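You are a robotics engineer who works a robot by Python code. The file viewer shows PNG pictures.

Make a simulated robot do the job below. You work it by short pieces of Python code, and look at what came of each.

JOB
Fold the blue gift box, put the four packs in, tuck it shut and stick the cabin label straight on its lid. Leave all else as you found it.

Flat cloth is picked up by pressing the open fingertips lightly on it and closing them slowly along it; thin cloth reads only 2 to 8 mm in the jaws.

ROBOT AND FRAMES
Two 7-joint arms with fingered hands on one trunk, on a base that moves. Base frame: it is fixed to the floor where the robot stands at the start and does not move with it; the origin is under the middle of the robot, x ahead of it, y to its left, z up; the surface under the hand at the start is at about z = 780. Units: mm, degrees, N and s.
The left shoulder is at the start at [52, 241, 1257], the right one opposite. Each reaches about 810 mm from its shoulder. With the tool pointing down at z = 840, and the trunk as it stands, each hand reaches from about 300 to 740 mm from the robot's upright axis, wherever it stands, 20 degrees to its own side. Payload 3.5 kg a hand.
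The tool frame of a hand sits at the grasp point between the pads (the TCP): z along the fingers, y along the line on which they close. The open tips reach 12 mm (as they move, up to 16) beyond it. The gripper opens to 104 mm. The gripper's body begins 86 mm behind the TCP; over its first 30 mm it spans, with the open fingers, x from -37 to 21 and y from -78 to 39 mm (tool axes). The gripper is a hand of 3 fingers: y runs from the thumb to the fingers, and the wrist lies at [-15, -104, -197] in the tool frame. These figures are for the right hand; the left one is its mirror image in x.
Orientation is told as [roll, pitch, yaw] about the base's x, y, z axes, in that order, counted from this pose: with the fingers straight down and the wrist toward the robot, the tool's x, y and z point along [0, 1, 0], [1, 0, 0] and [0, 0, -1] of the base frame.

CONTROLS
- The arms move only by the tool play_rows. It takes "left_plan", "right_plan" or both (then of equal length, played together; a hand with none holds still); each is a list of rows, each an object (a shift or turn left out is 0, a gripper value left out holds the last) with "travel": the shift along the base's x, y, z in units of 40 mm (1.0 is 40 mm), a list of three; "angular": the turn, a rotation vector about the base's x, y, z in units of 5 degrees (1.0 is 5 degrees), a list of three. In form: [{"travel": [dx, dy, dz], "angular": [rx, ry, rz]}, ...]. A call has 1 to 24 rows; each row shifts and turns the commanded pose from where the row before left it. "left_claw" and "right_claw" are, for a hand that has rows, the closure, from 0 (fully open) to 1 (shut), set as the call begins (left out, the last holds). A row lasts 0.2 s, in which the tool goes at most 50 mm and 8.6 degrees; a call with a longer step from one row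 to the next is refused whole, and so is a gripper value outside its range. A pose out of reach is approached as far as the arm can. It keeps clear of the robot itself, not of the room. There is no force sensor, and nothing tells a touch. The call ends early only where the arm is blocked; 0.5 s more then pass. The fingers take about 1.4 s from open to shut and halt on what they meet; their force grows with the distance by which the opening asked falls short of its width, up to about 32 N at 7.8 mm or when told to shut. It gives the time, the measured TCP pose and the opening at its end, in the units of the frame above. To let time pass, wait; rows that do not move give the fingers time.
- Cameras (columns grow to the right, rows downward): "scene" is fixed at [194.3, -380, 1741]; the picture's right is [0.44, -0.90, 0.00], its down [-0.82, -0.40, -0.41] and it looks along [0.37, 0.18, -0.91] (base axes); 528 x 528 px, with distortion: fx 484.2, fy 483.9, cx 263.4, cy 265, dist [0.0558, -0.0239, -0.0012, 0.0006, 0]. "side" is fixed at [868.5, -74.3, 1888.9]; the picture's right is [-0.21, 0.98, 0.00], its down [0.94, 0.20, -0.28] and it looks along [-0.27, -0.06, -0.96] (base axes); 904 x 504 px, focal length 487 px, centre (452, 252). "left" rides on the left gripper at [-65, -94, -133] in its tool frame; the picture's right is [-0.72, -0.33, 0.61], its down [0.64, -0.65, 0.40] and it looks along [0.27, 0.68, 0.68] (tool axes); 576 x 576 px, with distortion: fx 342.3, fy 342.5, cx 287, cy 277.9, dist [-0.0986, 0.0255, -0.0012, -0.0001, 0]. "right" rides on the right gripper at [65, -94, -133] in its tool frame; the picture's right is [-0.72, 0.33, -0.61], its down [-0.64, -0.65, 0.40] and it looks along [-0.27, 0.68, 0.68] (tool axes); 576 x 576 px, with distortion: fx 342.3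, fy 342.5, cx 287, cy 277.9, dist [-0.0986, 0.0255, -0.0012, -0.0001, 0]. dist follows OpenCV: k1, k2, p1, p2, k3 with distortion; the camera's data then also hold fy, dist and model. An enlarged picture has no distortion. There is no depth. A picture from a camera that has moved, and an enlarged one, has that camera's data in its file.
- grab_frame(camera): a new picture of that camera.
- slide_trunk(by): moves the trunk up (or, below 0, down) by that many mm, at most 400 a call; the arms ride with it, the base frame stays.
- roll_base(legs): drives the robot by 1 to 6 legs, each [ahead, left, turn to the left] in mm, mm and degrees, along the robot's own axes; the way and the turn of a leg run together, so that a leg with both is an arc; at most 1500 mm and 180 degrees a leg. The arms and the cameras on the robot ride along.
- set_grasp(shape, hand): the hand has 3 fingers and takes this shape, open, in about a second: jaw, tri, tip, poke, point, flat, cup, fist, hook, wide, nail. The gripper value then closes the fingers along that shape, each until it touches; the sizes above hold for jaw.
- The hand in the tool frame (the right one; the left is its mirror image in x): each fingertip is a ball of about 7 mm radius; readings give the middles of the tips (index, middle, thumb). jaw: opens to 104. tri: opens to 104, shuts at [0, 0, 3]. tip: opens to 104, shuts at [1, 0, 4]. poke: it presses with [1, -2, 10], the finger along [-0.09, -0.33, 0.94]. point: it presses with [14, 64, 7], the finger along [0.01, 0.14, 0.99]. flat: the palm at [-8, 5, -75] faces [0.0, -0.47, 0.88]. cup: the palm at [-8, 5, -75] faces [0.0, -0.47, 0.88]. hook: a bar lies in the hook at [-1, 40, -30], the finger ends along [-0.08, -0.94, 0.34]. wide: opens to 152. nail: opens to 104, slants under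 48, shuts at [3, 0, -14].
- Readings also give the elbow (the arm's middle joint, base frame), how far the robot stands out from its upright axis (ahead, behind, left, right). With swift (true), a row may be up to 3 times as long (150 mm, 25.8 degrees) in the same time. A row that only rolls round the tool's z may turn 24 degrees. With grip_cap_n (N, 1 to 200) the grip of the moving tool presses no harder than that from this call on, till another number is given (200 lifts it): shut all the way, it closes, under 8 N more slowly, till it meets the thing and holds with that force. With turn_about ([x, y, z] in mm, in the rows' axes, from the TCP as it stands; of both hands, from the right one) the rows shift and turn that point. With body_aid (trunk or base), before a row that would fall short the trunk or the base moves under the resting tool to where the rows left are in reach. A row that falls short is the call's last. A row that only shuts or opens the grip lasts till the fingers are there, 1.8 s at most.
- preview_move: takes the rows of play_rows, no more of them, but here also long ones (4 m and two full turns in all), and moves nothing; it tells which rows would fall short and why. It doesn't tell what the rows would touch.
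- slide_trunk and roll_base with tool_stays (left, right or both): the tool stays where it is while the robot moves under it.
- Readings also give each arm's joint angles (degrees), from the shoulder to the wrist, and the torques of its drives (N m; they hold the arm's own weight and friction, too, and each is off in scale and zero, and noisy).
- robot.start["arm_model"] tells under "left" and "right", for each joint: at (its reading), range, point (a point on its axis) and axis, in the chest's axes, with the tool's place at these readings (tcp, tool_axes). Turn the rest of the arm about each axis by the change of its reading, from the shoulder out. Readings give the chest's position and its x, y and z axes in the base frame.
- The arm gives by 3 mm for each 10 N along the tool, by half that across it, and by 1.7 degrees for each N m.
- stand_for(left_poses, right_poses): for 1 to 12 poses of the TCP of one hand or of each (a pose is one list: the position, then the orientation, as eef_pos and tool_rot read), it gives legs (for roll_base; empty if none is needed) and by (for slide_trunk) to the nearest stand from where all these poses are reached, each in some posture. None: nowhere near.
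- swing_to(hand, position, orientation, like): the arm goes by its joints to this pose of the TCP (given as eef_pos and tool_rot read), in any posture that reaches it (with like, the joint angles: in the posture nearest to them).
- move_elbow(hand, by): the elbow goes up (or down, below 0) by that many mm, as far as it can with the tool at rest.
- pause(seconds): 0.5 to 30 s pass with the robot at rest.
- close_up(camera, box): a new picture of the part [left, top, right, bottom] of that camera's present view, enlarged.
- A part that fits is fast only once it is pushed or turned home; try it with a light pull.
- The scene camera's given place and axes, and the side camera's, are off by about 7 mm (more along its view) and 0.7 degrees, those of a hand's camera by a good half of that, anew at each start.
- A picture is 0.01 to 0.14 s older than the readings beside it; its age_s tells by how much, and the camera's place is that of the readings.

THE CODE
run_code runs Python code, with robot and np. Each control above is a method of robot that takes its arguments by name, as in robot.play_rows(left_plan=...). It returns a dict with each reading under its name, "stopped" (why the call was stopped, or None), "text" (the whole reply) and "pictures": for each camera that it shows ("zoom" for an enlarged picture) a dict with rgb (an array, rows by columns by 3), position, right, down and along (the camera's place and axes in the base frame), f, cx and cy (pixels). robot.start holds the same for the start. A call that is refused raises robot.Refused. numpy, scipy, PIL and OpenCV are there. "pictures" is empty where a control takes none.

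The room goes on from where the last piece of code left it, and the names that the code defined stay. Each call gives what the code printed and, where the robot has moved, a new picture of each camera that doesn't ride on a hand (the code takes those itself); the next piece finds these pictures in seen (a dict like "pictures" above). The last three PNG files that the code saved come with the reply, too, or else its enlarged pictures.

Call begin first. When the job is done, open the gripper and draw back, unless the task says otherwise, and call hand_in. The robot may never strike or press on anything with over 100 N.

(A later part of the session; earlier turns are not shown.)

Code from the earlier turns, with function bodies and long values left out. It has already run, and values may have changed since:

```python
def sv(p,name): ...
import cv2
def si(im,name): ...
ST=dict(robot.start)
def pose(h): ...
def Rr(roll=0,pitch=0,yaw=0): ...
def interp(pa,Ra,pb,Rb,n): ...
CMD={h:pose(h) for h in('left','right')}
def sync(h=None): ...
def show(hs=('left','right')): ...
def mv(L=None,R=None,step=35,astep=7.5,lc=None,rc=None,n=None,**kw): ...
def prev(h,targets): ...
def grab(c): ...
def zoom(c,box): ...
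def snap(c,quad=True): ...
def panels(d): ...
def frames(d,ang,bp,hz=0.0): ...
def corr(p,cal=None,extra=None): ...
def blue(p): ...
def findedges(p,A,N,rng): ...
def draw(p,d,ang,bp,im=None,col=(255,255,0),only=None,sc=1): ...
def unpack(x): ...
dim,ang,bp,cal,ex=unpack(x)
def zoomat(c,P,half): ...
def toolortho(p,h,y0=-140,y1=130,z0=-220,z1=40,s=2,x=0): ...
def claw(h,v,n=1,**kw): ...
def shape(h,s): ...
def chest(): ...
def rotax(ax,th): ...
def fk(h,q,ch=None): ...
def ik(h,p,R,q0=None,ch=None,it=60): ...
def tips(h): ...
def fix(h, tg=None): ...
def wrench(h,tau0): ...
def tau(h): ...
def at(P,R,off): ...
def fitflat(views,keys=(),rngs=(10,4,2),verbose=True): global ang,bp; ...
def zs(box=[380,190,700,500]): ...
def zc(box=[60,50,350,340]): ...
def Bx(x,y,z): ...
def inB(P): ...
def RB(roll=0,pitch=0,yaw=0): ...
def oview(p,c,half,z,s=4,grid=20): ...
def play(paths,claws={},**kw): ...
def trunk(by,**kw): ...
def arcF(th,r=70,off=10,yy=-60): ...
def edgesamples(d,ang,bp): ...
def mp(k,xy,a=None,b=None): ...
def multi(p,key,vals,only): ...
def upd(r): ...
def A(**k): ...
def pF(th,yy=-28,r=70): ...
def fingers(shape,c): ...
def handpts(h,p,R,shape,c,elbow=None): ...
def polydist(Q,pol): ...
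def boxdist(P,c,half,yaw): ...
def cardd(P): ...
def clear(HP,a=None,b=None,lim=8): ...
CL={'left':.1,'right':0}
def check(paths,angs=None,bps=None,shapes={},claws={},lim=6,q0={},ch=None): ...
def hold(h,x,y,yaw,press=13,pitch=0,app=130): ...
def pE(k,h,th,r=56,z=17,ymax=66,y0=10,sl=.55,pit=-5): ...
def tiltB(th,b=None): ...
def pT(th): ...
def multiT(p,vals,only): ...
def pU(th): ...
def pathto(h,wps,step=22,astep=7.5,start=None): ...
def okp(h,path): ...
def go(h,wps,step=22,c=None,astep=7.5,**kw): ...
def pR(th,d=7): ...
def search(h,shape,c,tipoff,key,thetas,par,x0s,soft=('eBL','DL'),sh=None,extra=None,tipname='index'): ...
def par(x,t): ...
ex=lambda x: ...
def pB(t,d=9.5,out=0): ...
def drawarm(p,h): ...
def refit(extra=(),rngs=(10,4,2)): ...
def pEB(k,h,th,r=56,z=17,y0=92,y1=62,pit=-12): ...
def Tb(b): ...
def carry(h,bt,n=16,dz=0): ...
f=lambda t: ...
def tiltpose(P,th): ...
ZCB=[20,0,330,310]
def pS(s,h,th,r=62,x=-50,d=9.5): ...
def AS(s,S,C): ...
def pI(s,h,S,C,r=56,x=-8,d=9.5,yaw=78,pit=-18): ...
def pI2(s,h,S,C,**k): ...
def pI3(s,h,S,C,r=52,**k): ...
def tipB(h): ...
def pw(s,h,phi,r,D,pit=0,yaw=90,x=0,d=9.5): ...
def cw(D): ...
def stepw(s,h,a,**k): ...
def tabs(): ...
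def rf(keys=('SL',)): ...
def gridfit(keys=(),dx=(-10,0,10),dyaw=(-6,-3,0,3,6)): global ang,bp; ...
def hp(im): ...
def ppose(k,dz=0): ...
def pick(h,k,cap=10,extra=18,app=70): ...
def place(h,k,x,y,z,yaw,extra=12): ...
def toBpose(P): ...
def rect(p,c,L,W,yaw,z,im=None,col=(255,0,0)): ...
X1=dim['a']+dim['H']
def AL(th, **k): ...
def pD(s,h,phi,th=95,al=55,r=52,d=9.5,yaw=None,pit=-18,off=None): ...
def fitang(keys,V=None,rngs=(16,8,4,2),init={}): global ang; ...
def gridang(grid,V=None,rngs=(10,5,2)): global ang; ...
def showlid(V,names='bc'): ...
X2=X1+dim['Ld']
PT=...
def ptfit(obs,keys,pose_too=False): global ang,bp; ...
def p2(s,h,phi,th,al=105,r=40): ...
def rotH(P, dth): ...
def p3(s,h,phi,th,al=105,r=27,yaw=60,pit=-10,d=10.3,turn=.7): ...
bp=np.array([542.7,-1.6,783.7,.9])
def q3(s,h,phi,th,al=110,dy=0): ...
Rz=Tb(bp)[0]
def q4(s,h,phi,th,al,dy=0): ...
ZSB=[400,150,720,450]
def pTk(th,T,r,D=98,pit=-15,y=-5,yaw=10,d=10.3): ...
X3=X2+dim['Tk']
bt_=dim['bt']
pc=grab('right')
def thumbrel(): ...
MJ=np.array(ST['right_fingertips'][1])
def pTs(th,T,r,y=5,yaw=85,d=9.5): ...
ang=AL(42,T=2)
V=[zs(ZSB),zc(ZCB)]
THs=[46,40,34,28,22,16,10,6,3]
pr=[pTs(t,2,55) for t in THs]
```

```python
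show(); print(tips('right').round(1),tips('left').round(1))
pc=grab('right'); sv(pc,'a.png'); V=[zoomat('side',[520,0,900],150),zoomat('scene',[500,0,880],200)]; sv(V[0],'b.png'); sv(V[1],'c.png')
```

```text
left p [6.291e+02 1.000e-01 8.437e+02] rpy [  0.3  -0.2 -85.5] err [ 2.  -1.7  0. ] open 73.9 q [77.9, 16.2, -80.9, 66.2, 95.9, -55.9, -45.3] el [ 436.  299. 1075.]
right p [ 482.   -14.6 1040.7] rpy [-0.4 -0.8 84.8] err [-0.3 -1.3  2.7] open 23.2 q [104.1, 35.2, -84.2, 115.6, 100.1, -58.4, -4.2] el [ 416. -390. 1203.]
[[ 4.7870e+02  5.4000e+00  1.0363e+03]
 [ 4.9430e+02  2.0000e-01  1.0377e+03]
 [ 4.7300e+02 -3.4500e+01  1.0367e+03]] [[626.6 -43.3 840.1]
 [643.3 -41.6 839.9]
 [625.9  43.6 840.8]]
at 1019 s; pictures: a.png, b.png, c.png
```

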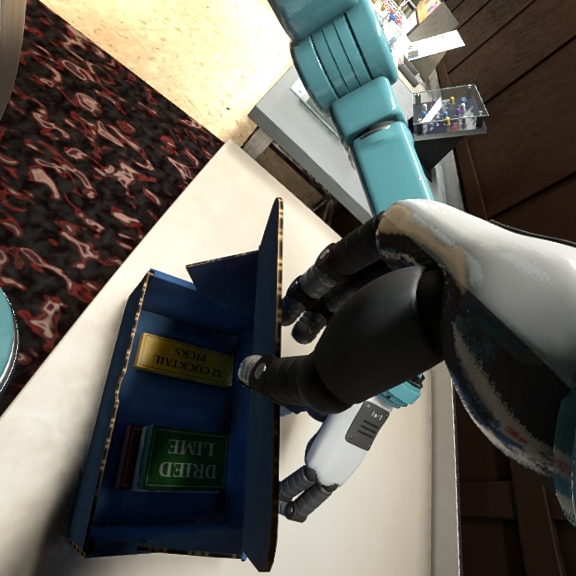

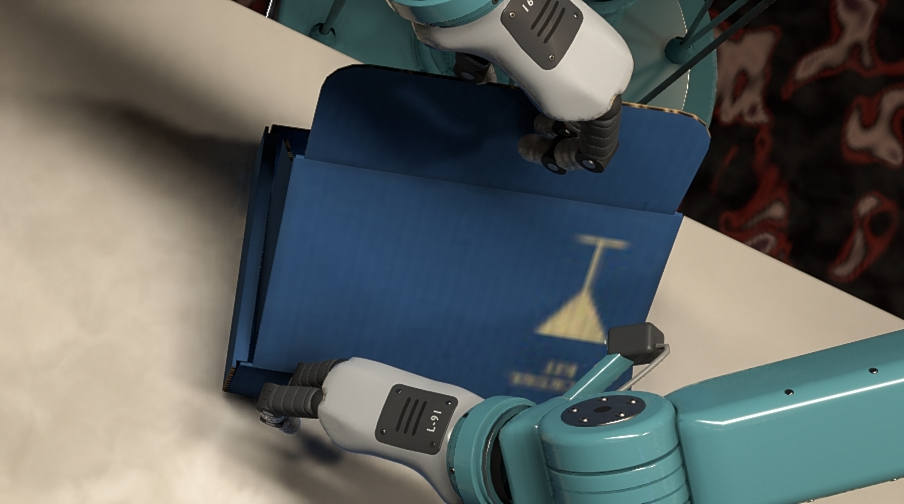

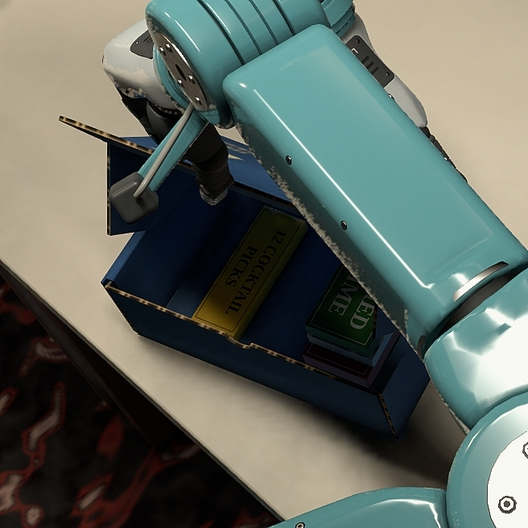

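```python
bp=np.array([530,-10,783.7,15.]); ang=AL(55,T=-12)
PT['FLb']=('base',(-76.4,117.7,-1))
ptfit([(V[1],'FL',(104,282)),(V[1],'FR',(381,394)),(V[1],'DLc',(108,234)),(V[1],'KL',(108,139)),(V[0],'KL',(683,213)),(V[0],'KR',(296,155)),(V[0],'FR',(272,126)),(pc,'DLc',(187,266)),(pc,'FL',(152,271)),(V[1],'T2',(59,119)),(pc,'T2',(280,198))],['lid','T'],True)
si(draw(pc,dim,ang,bp,only=['lid','T','F','DL','DR']),'a.png'); showlid(V)
R_,t_=frames(dim,ang,bp)[1]['T']; print(((tips('right')-t_)@R_-[X2,0,0]).round(1))
```

```text
{'lid': 42.6, 'T': -17.8} theta 48.4 bp [522.8   2.  783.7  18.1] res [-0.3  3.2 -6.4 -0.8  3.7 -0.  -5.3  0.6 -1.   3.7 -0.6  2.7  1.1 -0.9
 -0.4  2.8 -3.8  0.1  2.7 -0.2 -1.6  2.2]
[[ 60.7  16.9  -5.9]
 [ 56.6   7.2 -18.5]
 [ 68.2 -19.1  10.3]]
at 1019 s; pictures: a.png, b.png, c.png
```

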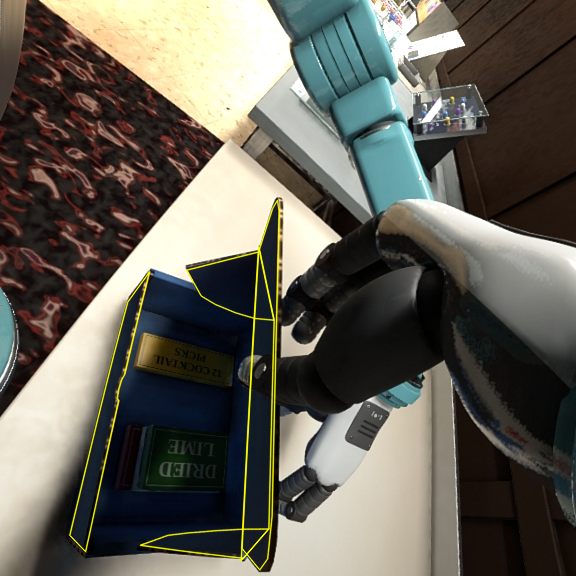

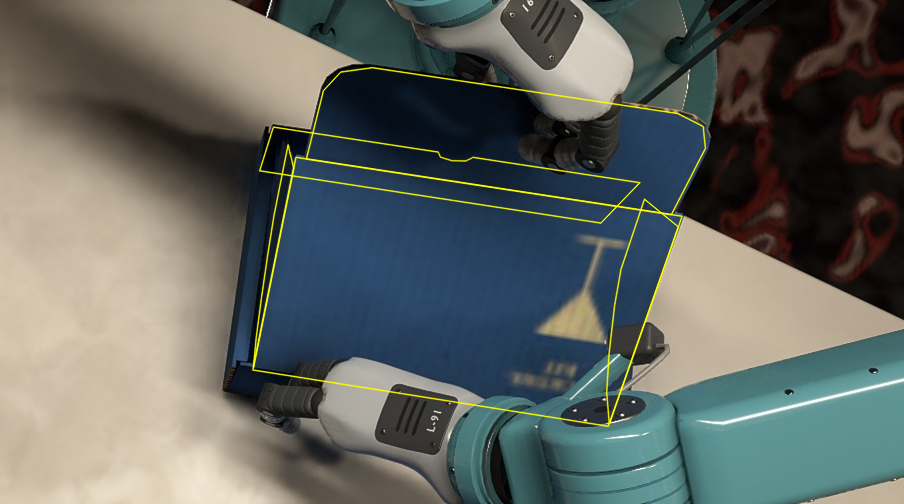

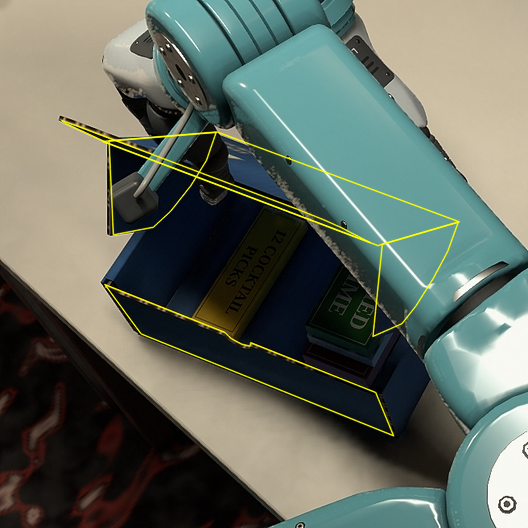

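```python
claw('right',.3,n=4); CL['right']=.3
print(tips('right').round(1))
go('right',[(CMD['right'][0]+[-6,-4,50],None)],step=8)
go('right',[(np.array([470,-190,1090.]),None)],step=20)
pc=grab('right'); V=[zoomat('side',[520,0,900],150),zoomat('scene',[500,0,880],200)]; ang=AL(48,T=-4)
si(draw(pc,dim,ang,bp,only=['lid','T','F','DL','DR']),'a.png'); showlid(V)
```

```text
[[ 478.8   27.1 1034.7]
 [ 496.9   26.7 1034.9]
 [ 478.   -52.7 1035.8]]
at 1025 s; pictures: scene, side, a.png, b.png, c.png
```

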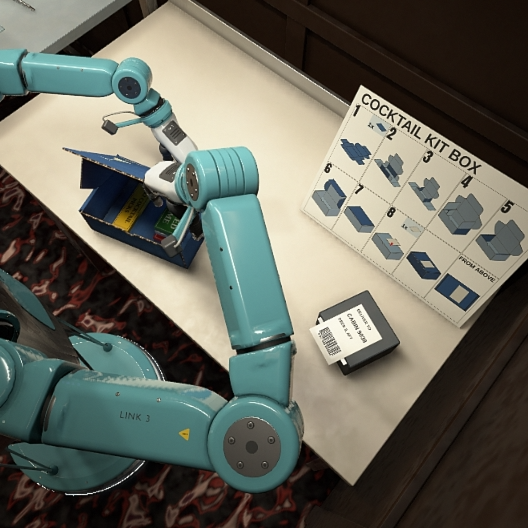

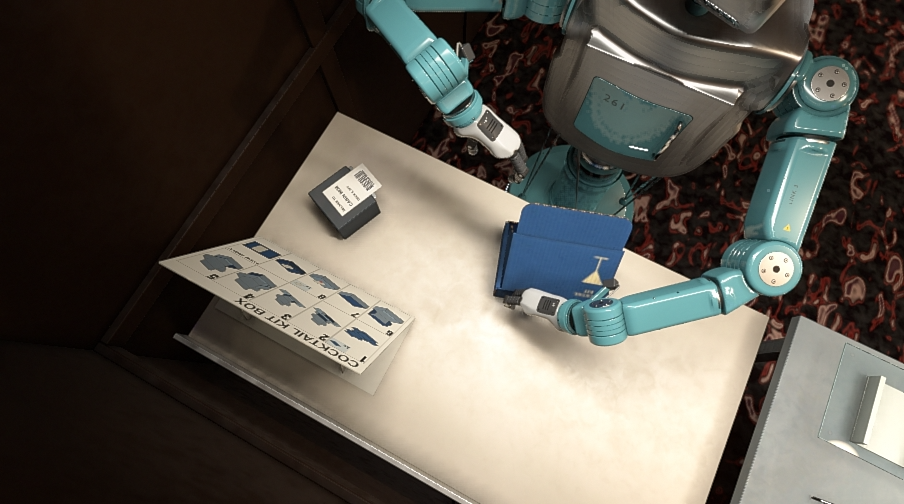

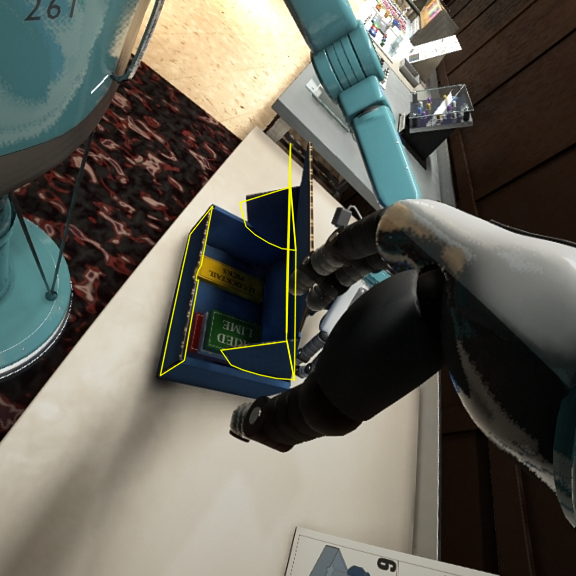

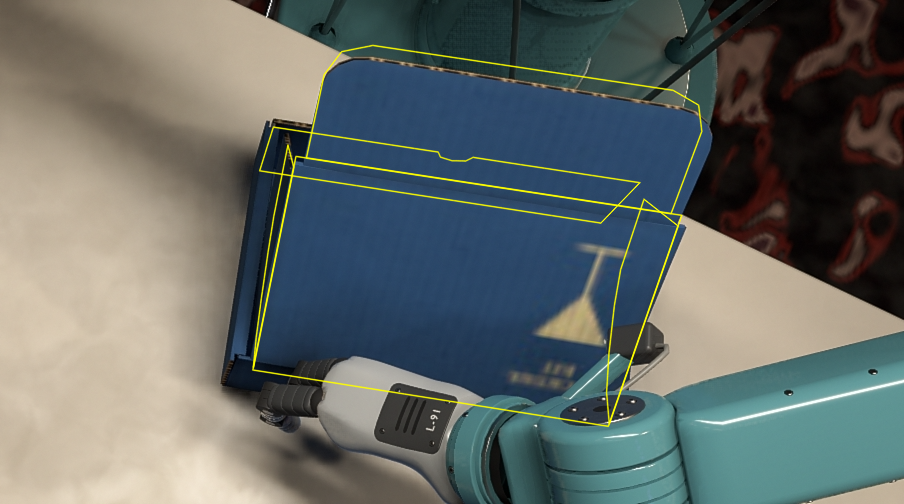

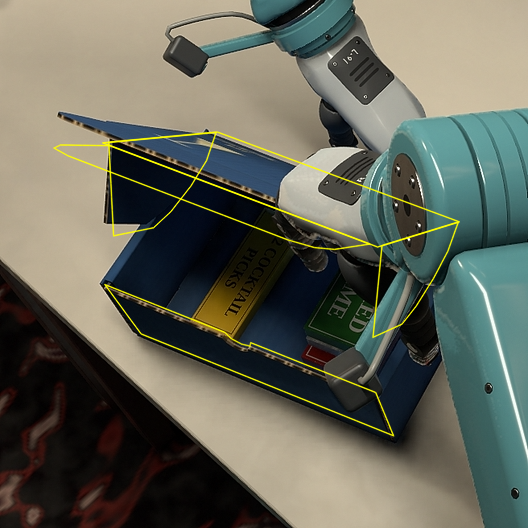

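```python
go('left',[(CMD['left'][0]+[22,0,0],None),(CMD['left'][0]+[25,10,70],None),(np.array([620,240,930.]),Rr(0,0,-70))],step=18)
go('right',[(np.array([470,-330,1030.]),Rr(0,0,75))])
V=[zs([450,180,660,350]),zc([50,120,230,300])]; sv(V[0],'b.png'); sv(V[1],'c.png'); pc=grab('left'); sv(pc,'a.png')
```

```text
at 1032 s; pictures: scene, side, b.png, c.png, a.png
```

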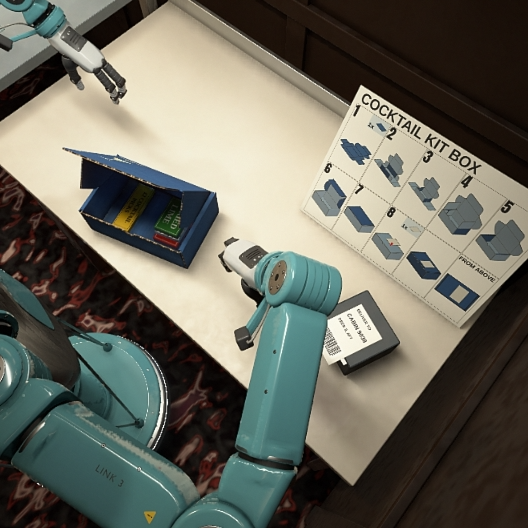

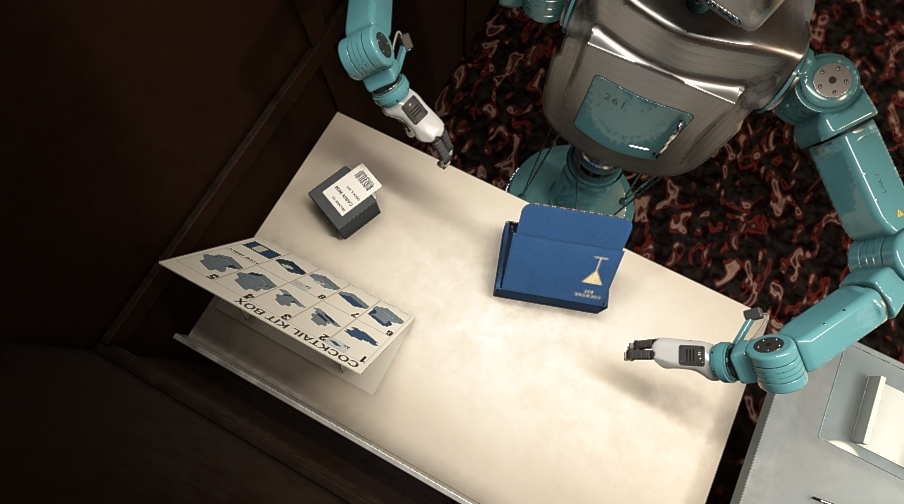

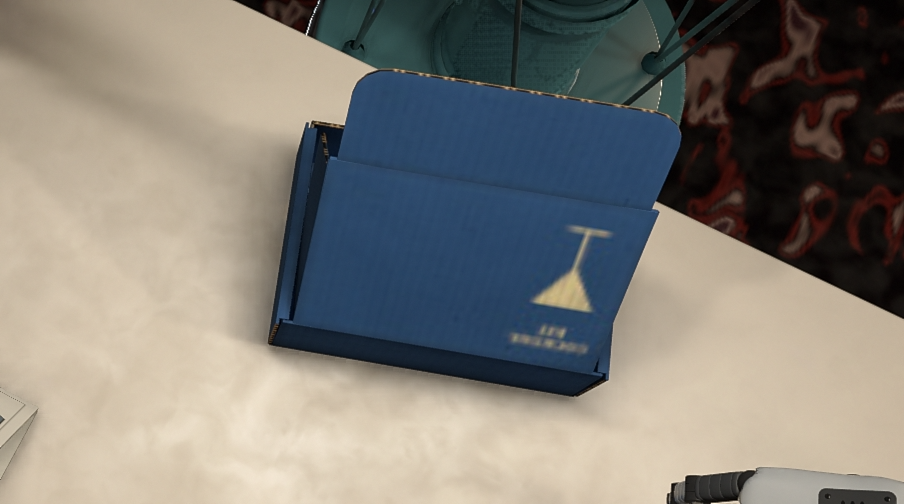

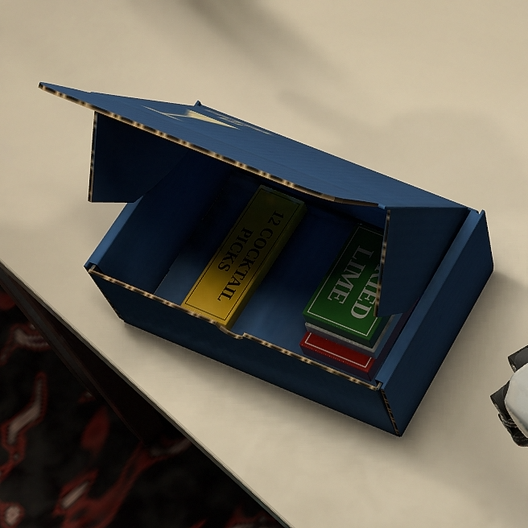

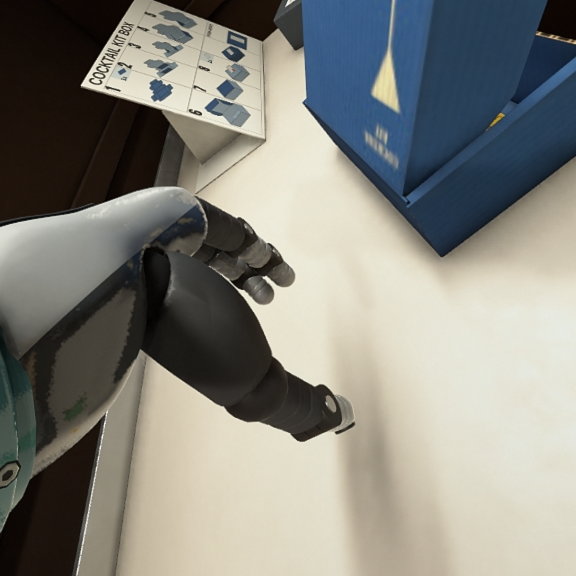

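```python
YS=117.7+83.9
PT.update(SLb=('SL',(78,YS+1,-1)),SLf=('SL',(-78,YS+1,-1)),SRb=('SR',(78,-YS-1,-1)),SRf=('SR',(-78,-YS-1,-1)),
 bBR=('base',(78,-119.5,-2)),bBL=('base',(78,119.5,-2)),bFR=('base',(-78,-119.5,-2)),bFL=('base',(-78,119.5,-2)))
ang=AL(52,T=-10)
obs=[(V[0],'bBR',(268,343)),(V[0],'bBL',(577,396)),(V[0],'SLb',(609,379)),(V[0],'SRf',(308,124)),(V[0],'KL',(658,211)),(V[0],'KR',(329,158)),
 (V[1],'bFR',(401,436)),(V[1],'bBR',(494,268)),(V[1],'SRb',(484,211)),(V[1],'SLb',(198,102)),(V[1],'SLf',(85,264)),(V[1],'KL',(92,111)),(V[1],'KR',(385,206)),(V[1],'DLc',(89,201)),(V[1],'DRc',(377,316)),(V[1],'T2',(39,85)),(V[0],'T2',(680,122)),
 (V[1],'FL',(91,269)),(V[1],'FR',(379,390)),(V[0],'FR',(312,124)),(pc,'bBL',(444,257)),(pc,'SLb',(409,204))]
ptfit(obs,['lid','T','B','F','DL','DR'],True); showlid(V); si(draw(pc,dim,ang,bp,only=['lid','B','SL','DL']),'a.png')
print(inB(mp('B',(X1,0,0))).round(1),inB(mp('F',(-X1,0,0))).round(1))
```

```text
{'lid': 39.1, 'T': -8.3, 'B': 88.6, 'F': 89.4, 'DL': 86.3, 'DR': 89.8} theta 52.2 bp [5.202e+02 3.000e-01 7.837e+02 1.800e+01] res [ -0.3   3.6  -1.6   0.3   0.   -1.7  -1.   -1.8  -0.7  -2.6   0.6  -0.5
   0.4   1.6  -1.2   0.4  -2.4  -4.1  -2.8  -2.3  -2.1   2.1  -2.6 -11.3
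   0.1   5.9  -0.9   1.9  -0.3   0.7   2.5   2.2  -5.8   3.1  -3.2   0.7
  -1.2  -3.7  -0.6  -0.6  -1.7  -0.4  -2.7  -1.8]
[78.4 -0.  82.7] [-77.4   0.   82.7]
at 1032 s; pictures: b.png, c.png, a.png
```

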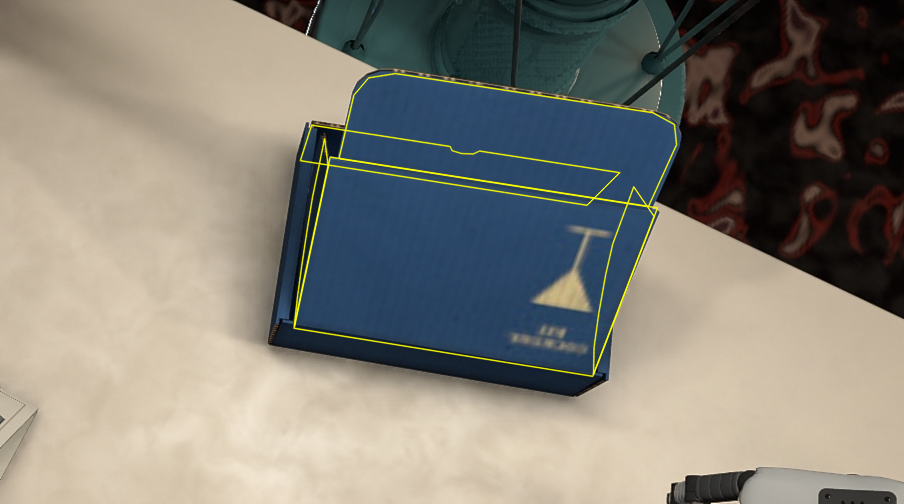

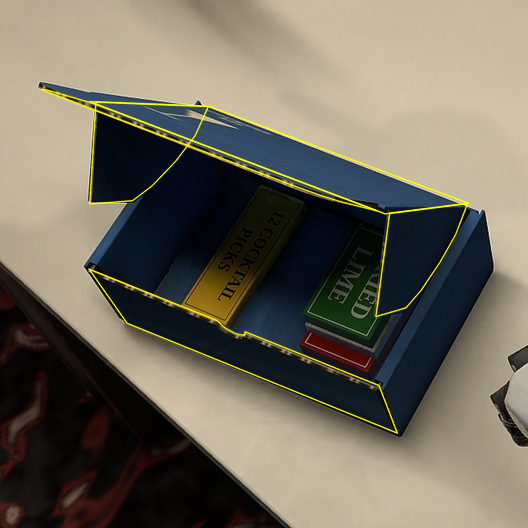

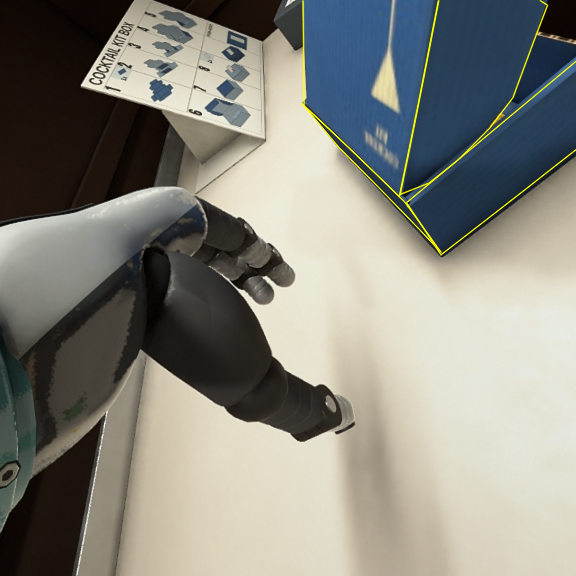

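```python
Rz=Tb(bp)[0]; ang.update(DL=90,DR=90)
LI=np.array(ST['left_fingertips'][0]); print(ST['left_fingertips'])
def pLid(th,al,d=9.5,y=-43): return at(mp('lid',(X1+al,y,-d),AL(th)),RB(0,0,-86),LI)
P_=pLid(62,75)
pl=pathto('left',[(P_[0]+Rz@[15,120,30],P_[1]),(P_[0]+[0,0,15],P_[1]),pLid(55,75)])
check({'left':pl},lim=12); print(okp('left',pl))
THs=[50,45,40,35,30,25,20,15,10,6,3]
pl2=[pLid(t,75) for t in THs]; check({'left':pl2},angs=[AL(t) for t in THs],lim=8); print(okp('left',pl2))
play({'left':pl}); play({'left':pl2})
ang=AL(3,T=-6); V=[zs([450,180,660,350]),zc([50,120,230,300])]; showlid(V); print(tipB('left'))
```

```text
[[-5.4, 43.6, 4.4], [10.9, 42.7, 4.0], [0.2, -43.6, 2.7]]
Lindextip-lid 4@13; Lthumbtip-lid 4@13
q end {'left': [81.0, 30.0, -76.0, 103.0, 75.0, -61.0, 2.0]}
True
Lindextip-lid 0@0; Lthumbtip-lid 1@0; Lmiddletip-lid 2@10
q end {'left': [74.0, 30.0, -78.0, 109.0, 64.0, -59.0, 9.0]}
True
[[6.0, -43.7, 96.6], [22.2, -41.7, 97.0], [4.7, 44.3, 97.2]]
at 1038 s; pictures: scene, side, b.png, c.png
```

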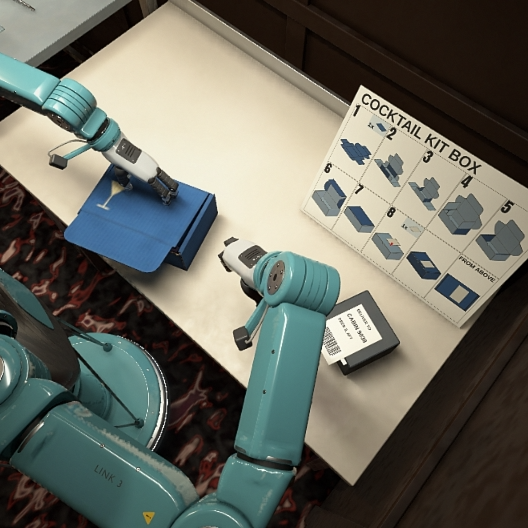

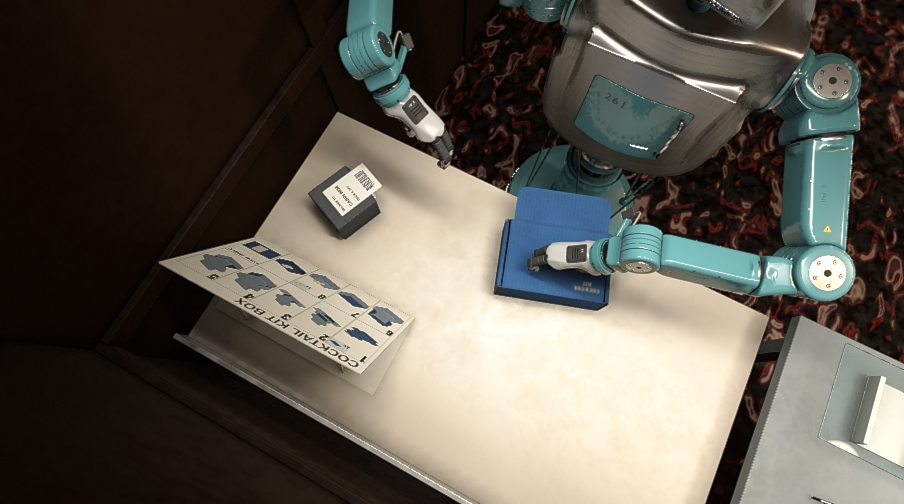

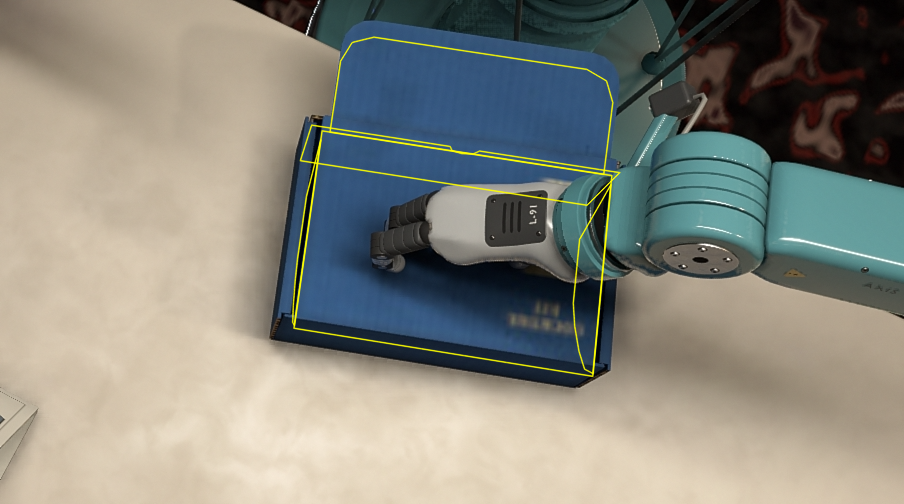

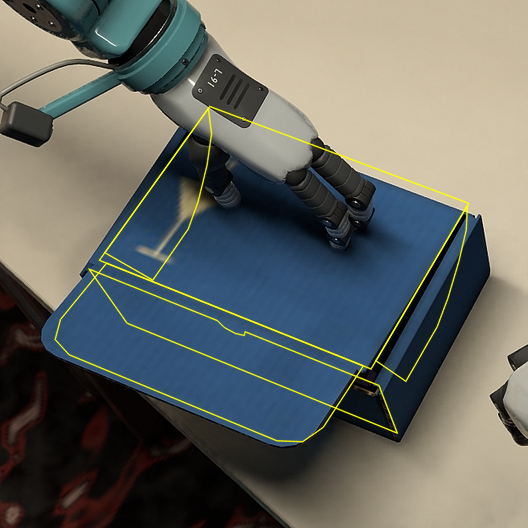

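```python
obs=[(V[0],'bBR',(270,338)),(V[0],'bBL',(579,388)),(V[0],'SLb',(611,370)),(V[0],'SRf',(307,117)),
 (V[1],'bFR',(398,442)),(V[1],'bBR',(491,274)),(V[1],'SRb',(481,217)),(V[1],'SLf',(80,272)),(V[0],'T2',(613,66)),(V[1],'T2',(41,340))]
ptfit(obs,['T'],True); Rz=Tb(bp)[0]; showlid(V)
claw('right',.8,n=4,grip_cap_n=10); CL['right']=.8; MJ=np.array(ST['right_fingertips'][1]); print(ST['right_fingertips'])
def thE(al,Ex=-78,Ez=83):
    from scipy.optimize import brentq
    f=lambda th:(82.7+149.9*np.sin(np.radians(th))-Ez)-((78.4-149.9*np.cos(np.radians(th)))-Ex)*np.tan(np.radians(al))
    return brentq(f,-3,19)
def pF_(al,r=55,yaw=78):
    th=thE(al); return pTs(th,al+th,r,y=0,yaw=yaw)
ALS=[0,8,16,24,32,40,48,56,63]
print([(a,round(thE(a),1)) for a in ALS])
P_=pF_(0)
pr=pathto('right',[(P_[0]+Rz@[-10,-150,60],P_[1]),(P_[0]+[0,0,40],P_[1]),(P_[0]+[0,0,12],P_[1])])
check({'right':pr},lim=12); print(okp('right',pr))
HD=at(Bx(70,-43,92),RB(0,0,-86),LI)
check({'right':[pF_(a) for a in ALS],'left':[HD]},angs=[AL(thE(a),T=a+thE(a)) for a in ALS],lim=10); print(okp('right',pr+[pF_(a) for a in ALS]))
```

```text
{'T': -13.6} theta 3.0 bp [514.   -1.5 783.7  18.1] res [-0.5  1.  -2.3 -0.2 -0.6 -1.9  1.3 -2.5 -0.6  2.7 -2.2  0.5 -3.7 -3.6
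 -2.5  1.7 -2.3  4.   4.6 -2.5]
[[6.3, 18.0, 4.3], [-10.4, 18.1, 4.2], [0.0, -18.9, 3.1]]
[(0, 0.1), (8, 0.5), (16, 0.8), (24, 1.2), (32, 1.7), (40, 2.2), (48, 3.0), (56, 4.0), (63, 5.5)]
Rthumbtip-T -8@16; Rindextip-T -7@16; Rmiddletip-T -5@16; Rthumb3-T -2@16; Rmiddle2-T -0@16; Lindextip-lid 2@0; Lmiddletip-lid 2@0; Rindex3-T 2@16; Rindex2-T 2@16; Lthumbtip-lid 2@0; Rthumb2-T 5@16
q end {'right': [68.0, 45.0, -78.0, 133.0, 76.0, -61.0, -14.0]}
True
Rmiddletip-T 0@8; Lindextip-lid 0@8; Rindextip-T 1@0; Rthumbtip-T 1@0; Lthumbtip-lid 1@8; Rmiddle2-T 2@8; Lmiddletip-lid 4@8; Lmiddletip-B 4@0; Lindextip-B 7@0; Lthumbtip-B 7@0
q end {'right': [63.0, 43.0, -80.0, 124.0, 73.0, -57.0, -21.0], 'left': [79.0, 30.0, -82.0, 96.0, 75.0, -52.0, -4.0]}
True
at 1040 s; pictures: scene, side, b.png, c.png
```

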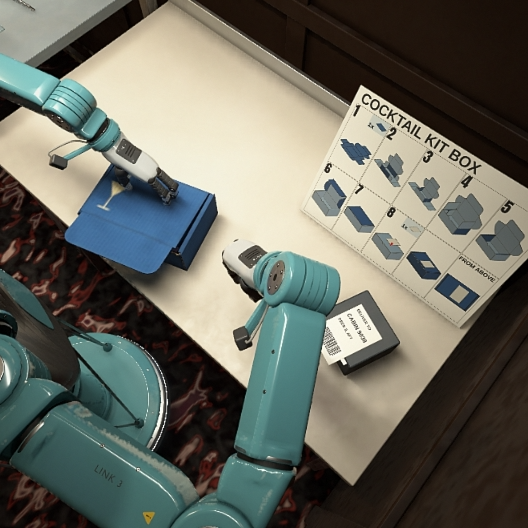

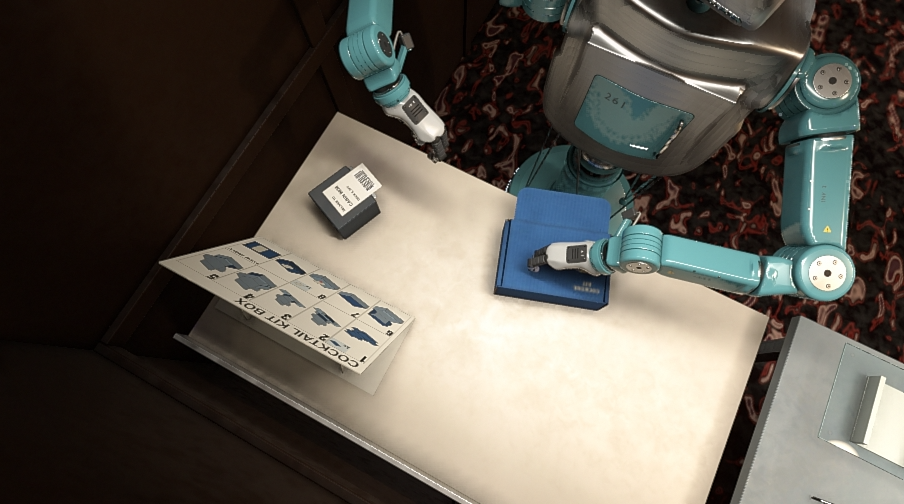

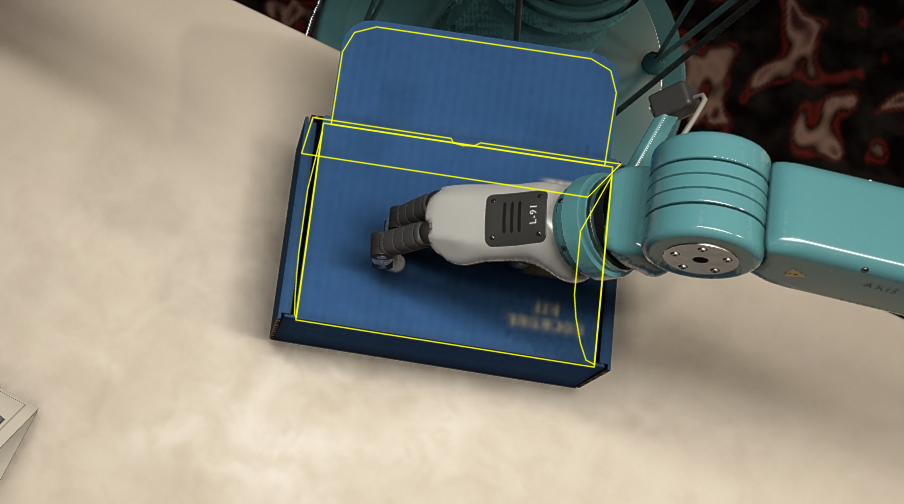

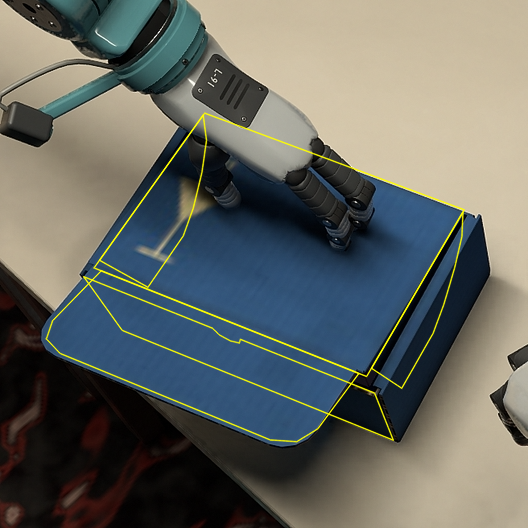

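```python
pr=pathto('right',[(P_[0]+Rz@[-10,-150,70],P_[1]),(P_[0]+[0,0,45],P_[1])]); play({'right':pr})
go('right',[(P_[0]+[0,0,2],P_[1])],step=8); print(tipB('right'))
go('left',[(CMD['left'][0]+[0,0,14],None),(HD[0]+[0,0,10],HD[1])],step=10)
e=pose('left')[0]-CMD['left'][0]; t_=tau('left'); print(tipB('left'))
mv(L=(HD[0]-e+[0,0,-6],HD[1]),step=4); print(tipB('left'),wrench('left',t_).round(1))
ang=AL(2,T=3); V=[zs([450,180,660,350]),zc([50,120,230,300])]; showlid(V); sv(grab('right'),'a.png')
```

```text
[[-142.9, 3.8, 95.2], [-126.5, 0.5, 95.3], [-144.3, -33.6, 96.4]]
[[72.7, -44.2, 100.8], [88.9, -42.1, 101.2], [72.2, 43.7, 102.1]]
[[70.2, -43.7, 89.2], [86.4, -41.7, 89.6], [69.6, 44.1, 90.1]] [0.3 0.  3.7]
at 1048 s; pictures: scene, side, b.png, c.png, a.png
```

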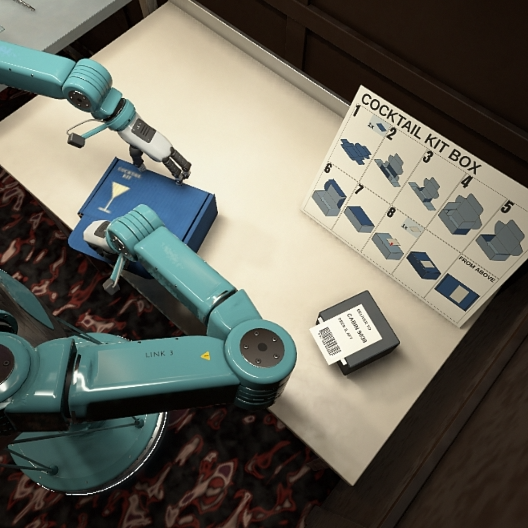

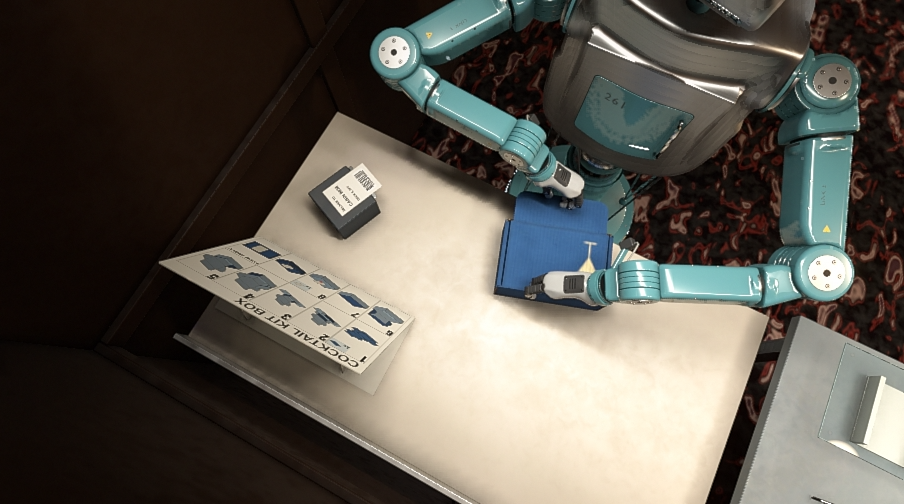

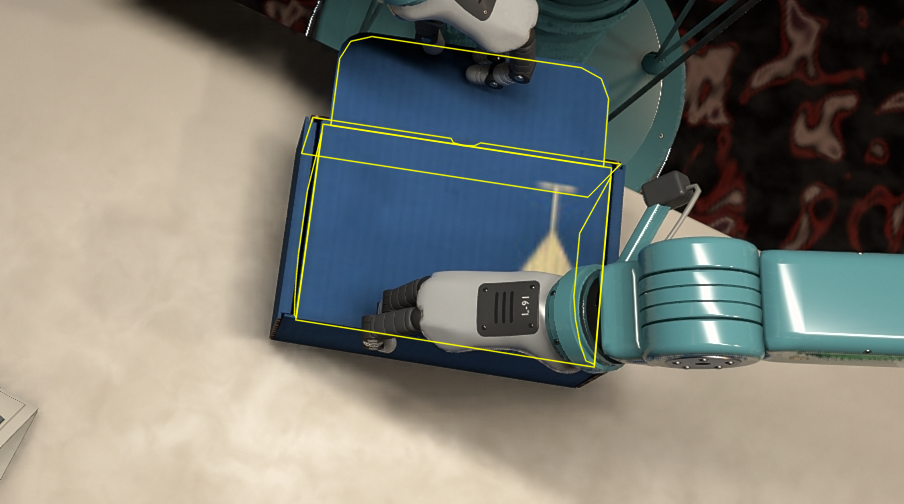

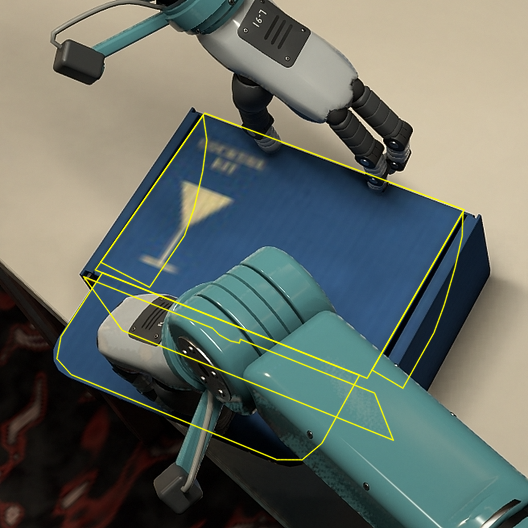

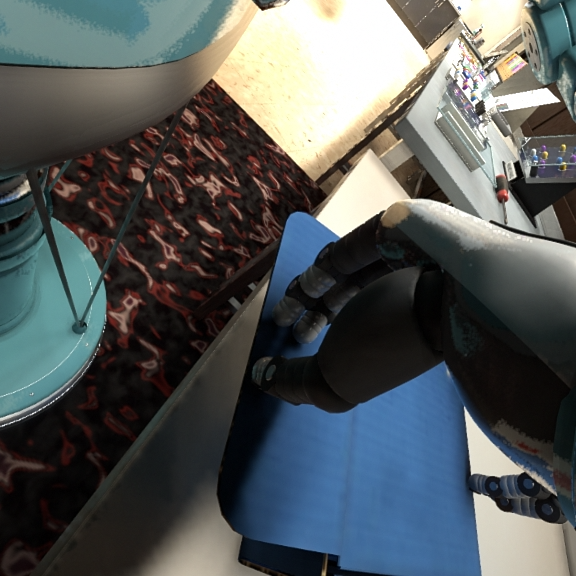

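```python
mv(L=(CMD['left'][0]+[0,0,-4],None),step=3); print(tipB('left'),wrench('left',t_).round(1))
tr_=tau('right')
play({'right':[pF_(a) for a in [4,10,16,22,28,34,40]]}); print(tipB('right'),(pose('right')[0]-CMD['right'][0]).round(1),tipB('left'))
ang=AL(thE(40),T=40+thE(40)); V=[zs([450,180,660,350]),zc([50,120,230,300])]; showlid(V); si(draw(grab('right'),dim,ang,bp,only=['lid','T','F']),'a.png')
```

```text
[[70.4, -44.2, 89.4], [86.6, -42.1, 89.8], [70.1, 45.2, 90.5]] [ 0.5  1.  11.4]
[[-136.9, 4.5, 61.9], [-120.0, -1.6, 62.5], [-138.3, -31.6, 63.2]] [-1.3  0.8  1.5] [[67.3, -44.3, 89.6], [84.6, -42.7, 89.7], [68.3, 44.7, 90.4]]
at 1051 s; pictures: scene, side, b.png, c.png, a.png
```

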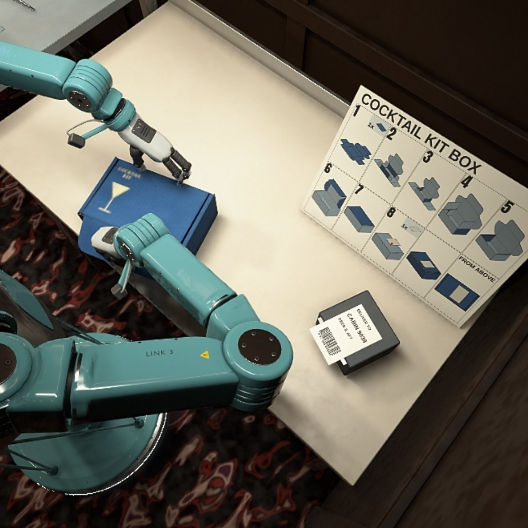

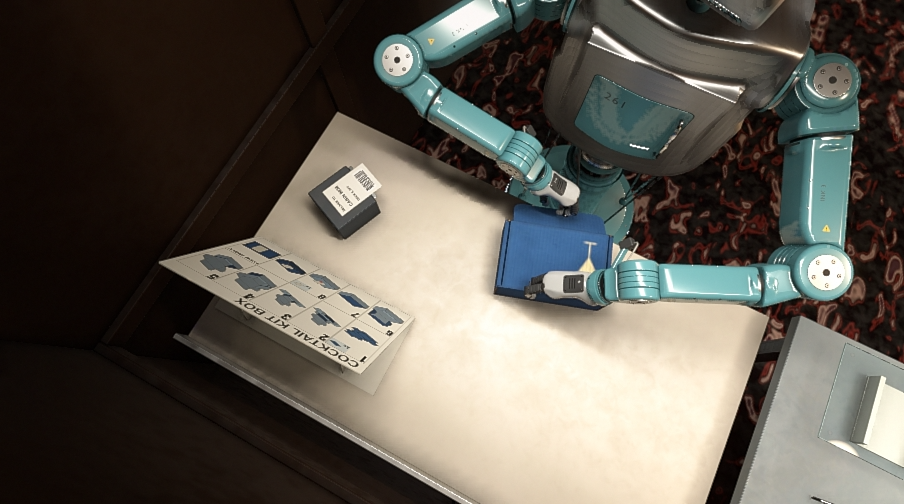

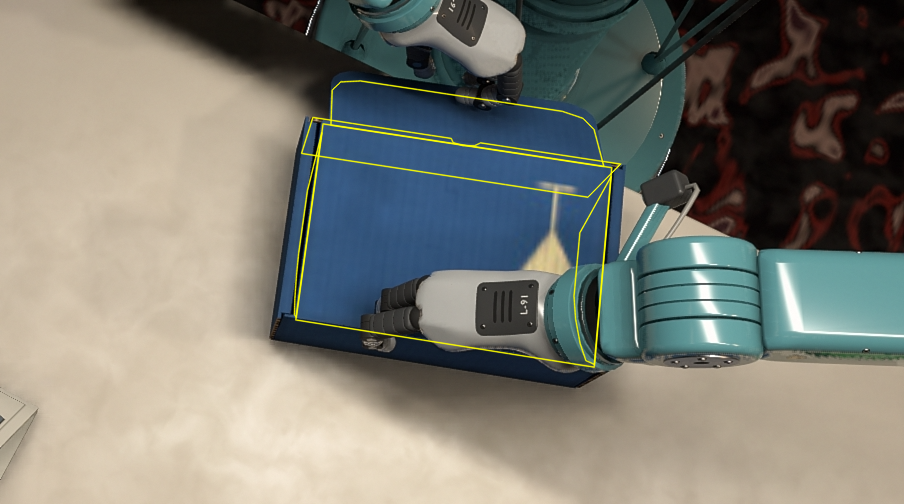

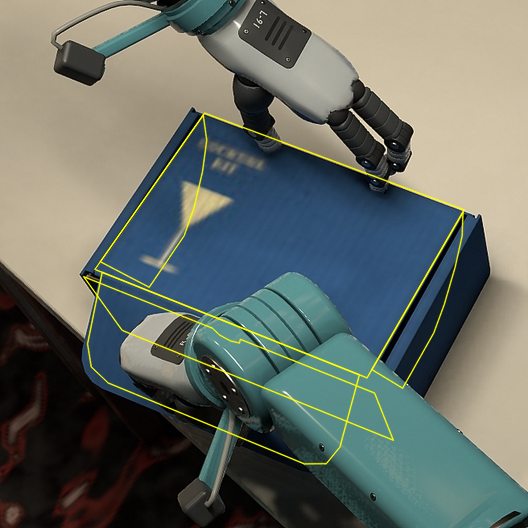

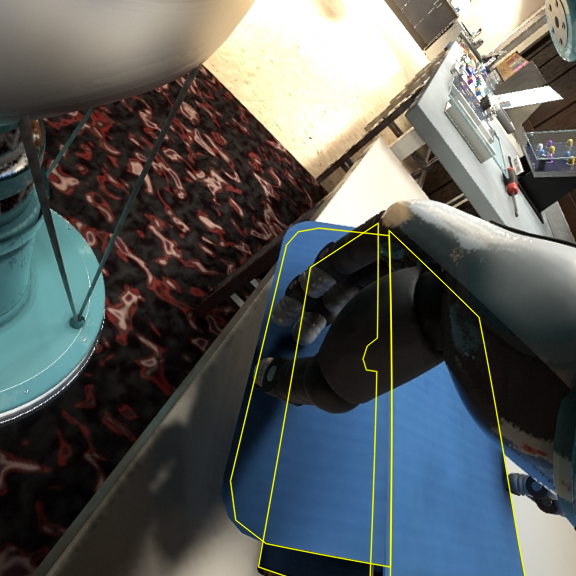

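```python
for a in ([46,52,58],[62],[66]):
    play({'right':[pF_(x) for x in a]}); print(a,tipB('right')[1],(pose('right')[0]-CMD['right'][0]).round(1),wrench('right',tr_).round(1),tipB('left')[0])
ang=AL(thE(64),T=64+thE(64)); V=[zs([450,180,660,350]),zc([50,120,230,300])]; showlid(V); si(draw(grab('right'),dim,ang,bp,only=['lid','T','F']),'a.png')
```

```text
[46, 52, 58] [-111.4, -0.2, 54.2] [-3.1 -1.   1.1] [-2.8 -0.8  1.6] [67.4, -44.1, 89.5]
[62] [-109.3, -2.0, 52.0] [-2.6 -1.7 -0.8] [-3.9 -2.  -0.2] [67.1, -44.4, 89.5]
[66] [-105.0, -0.7, 52.0] [-3.8 -1.8 -0.6] [-5.9 -2.6 -0.9] [67.4, -44.2, 89.4]
at 1053 s; pictures: scene, side, b.png, c.png, a.png
```

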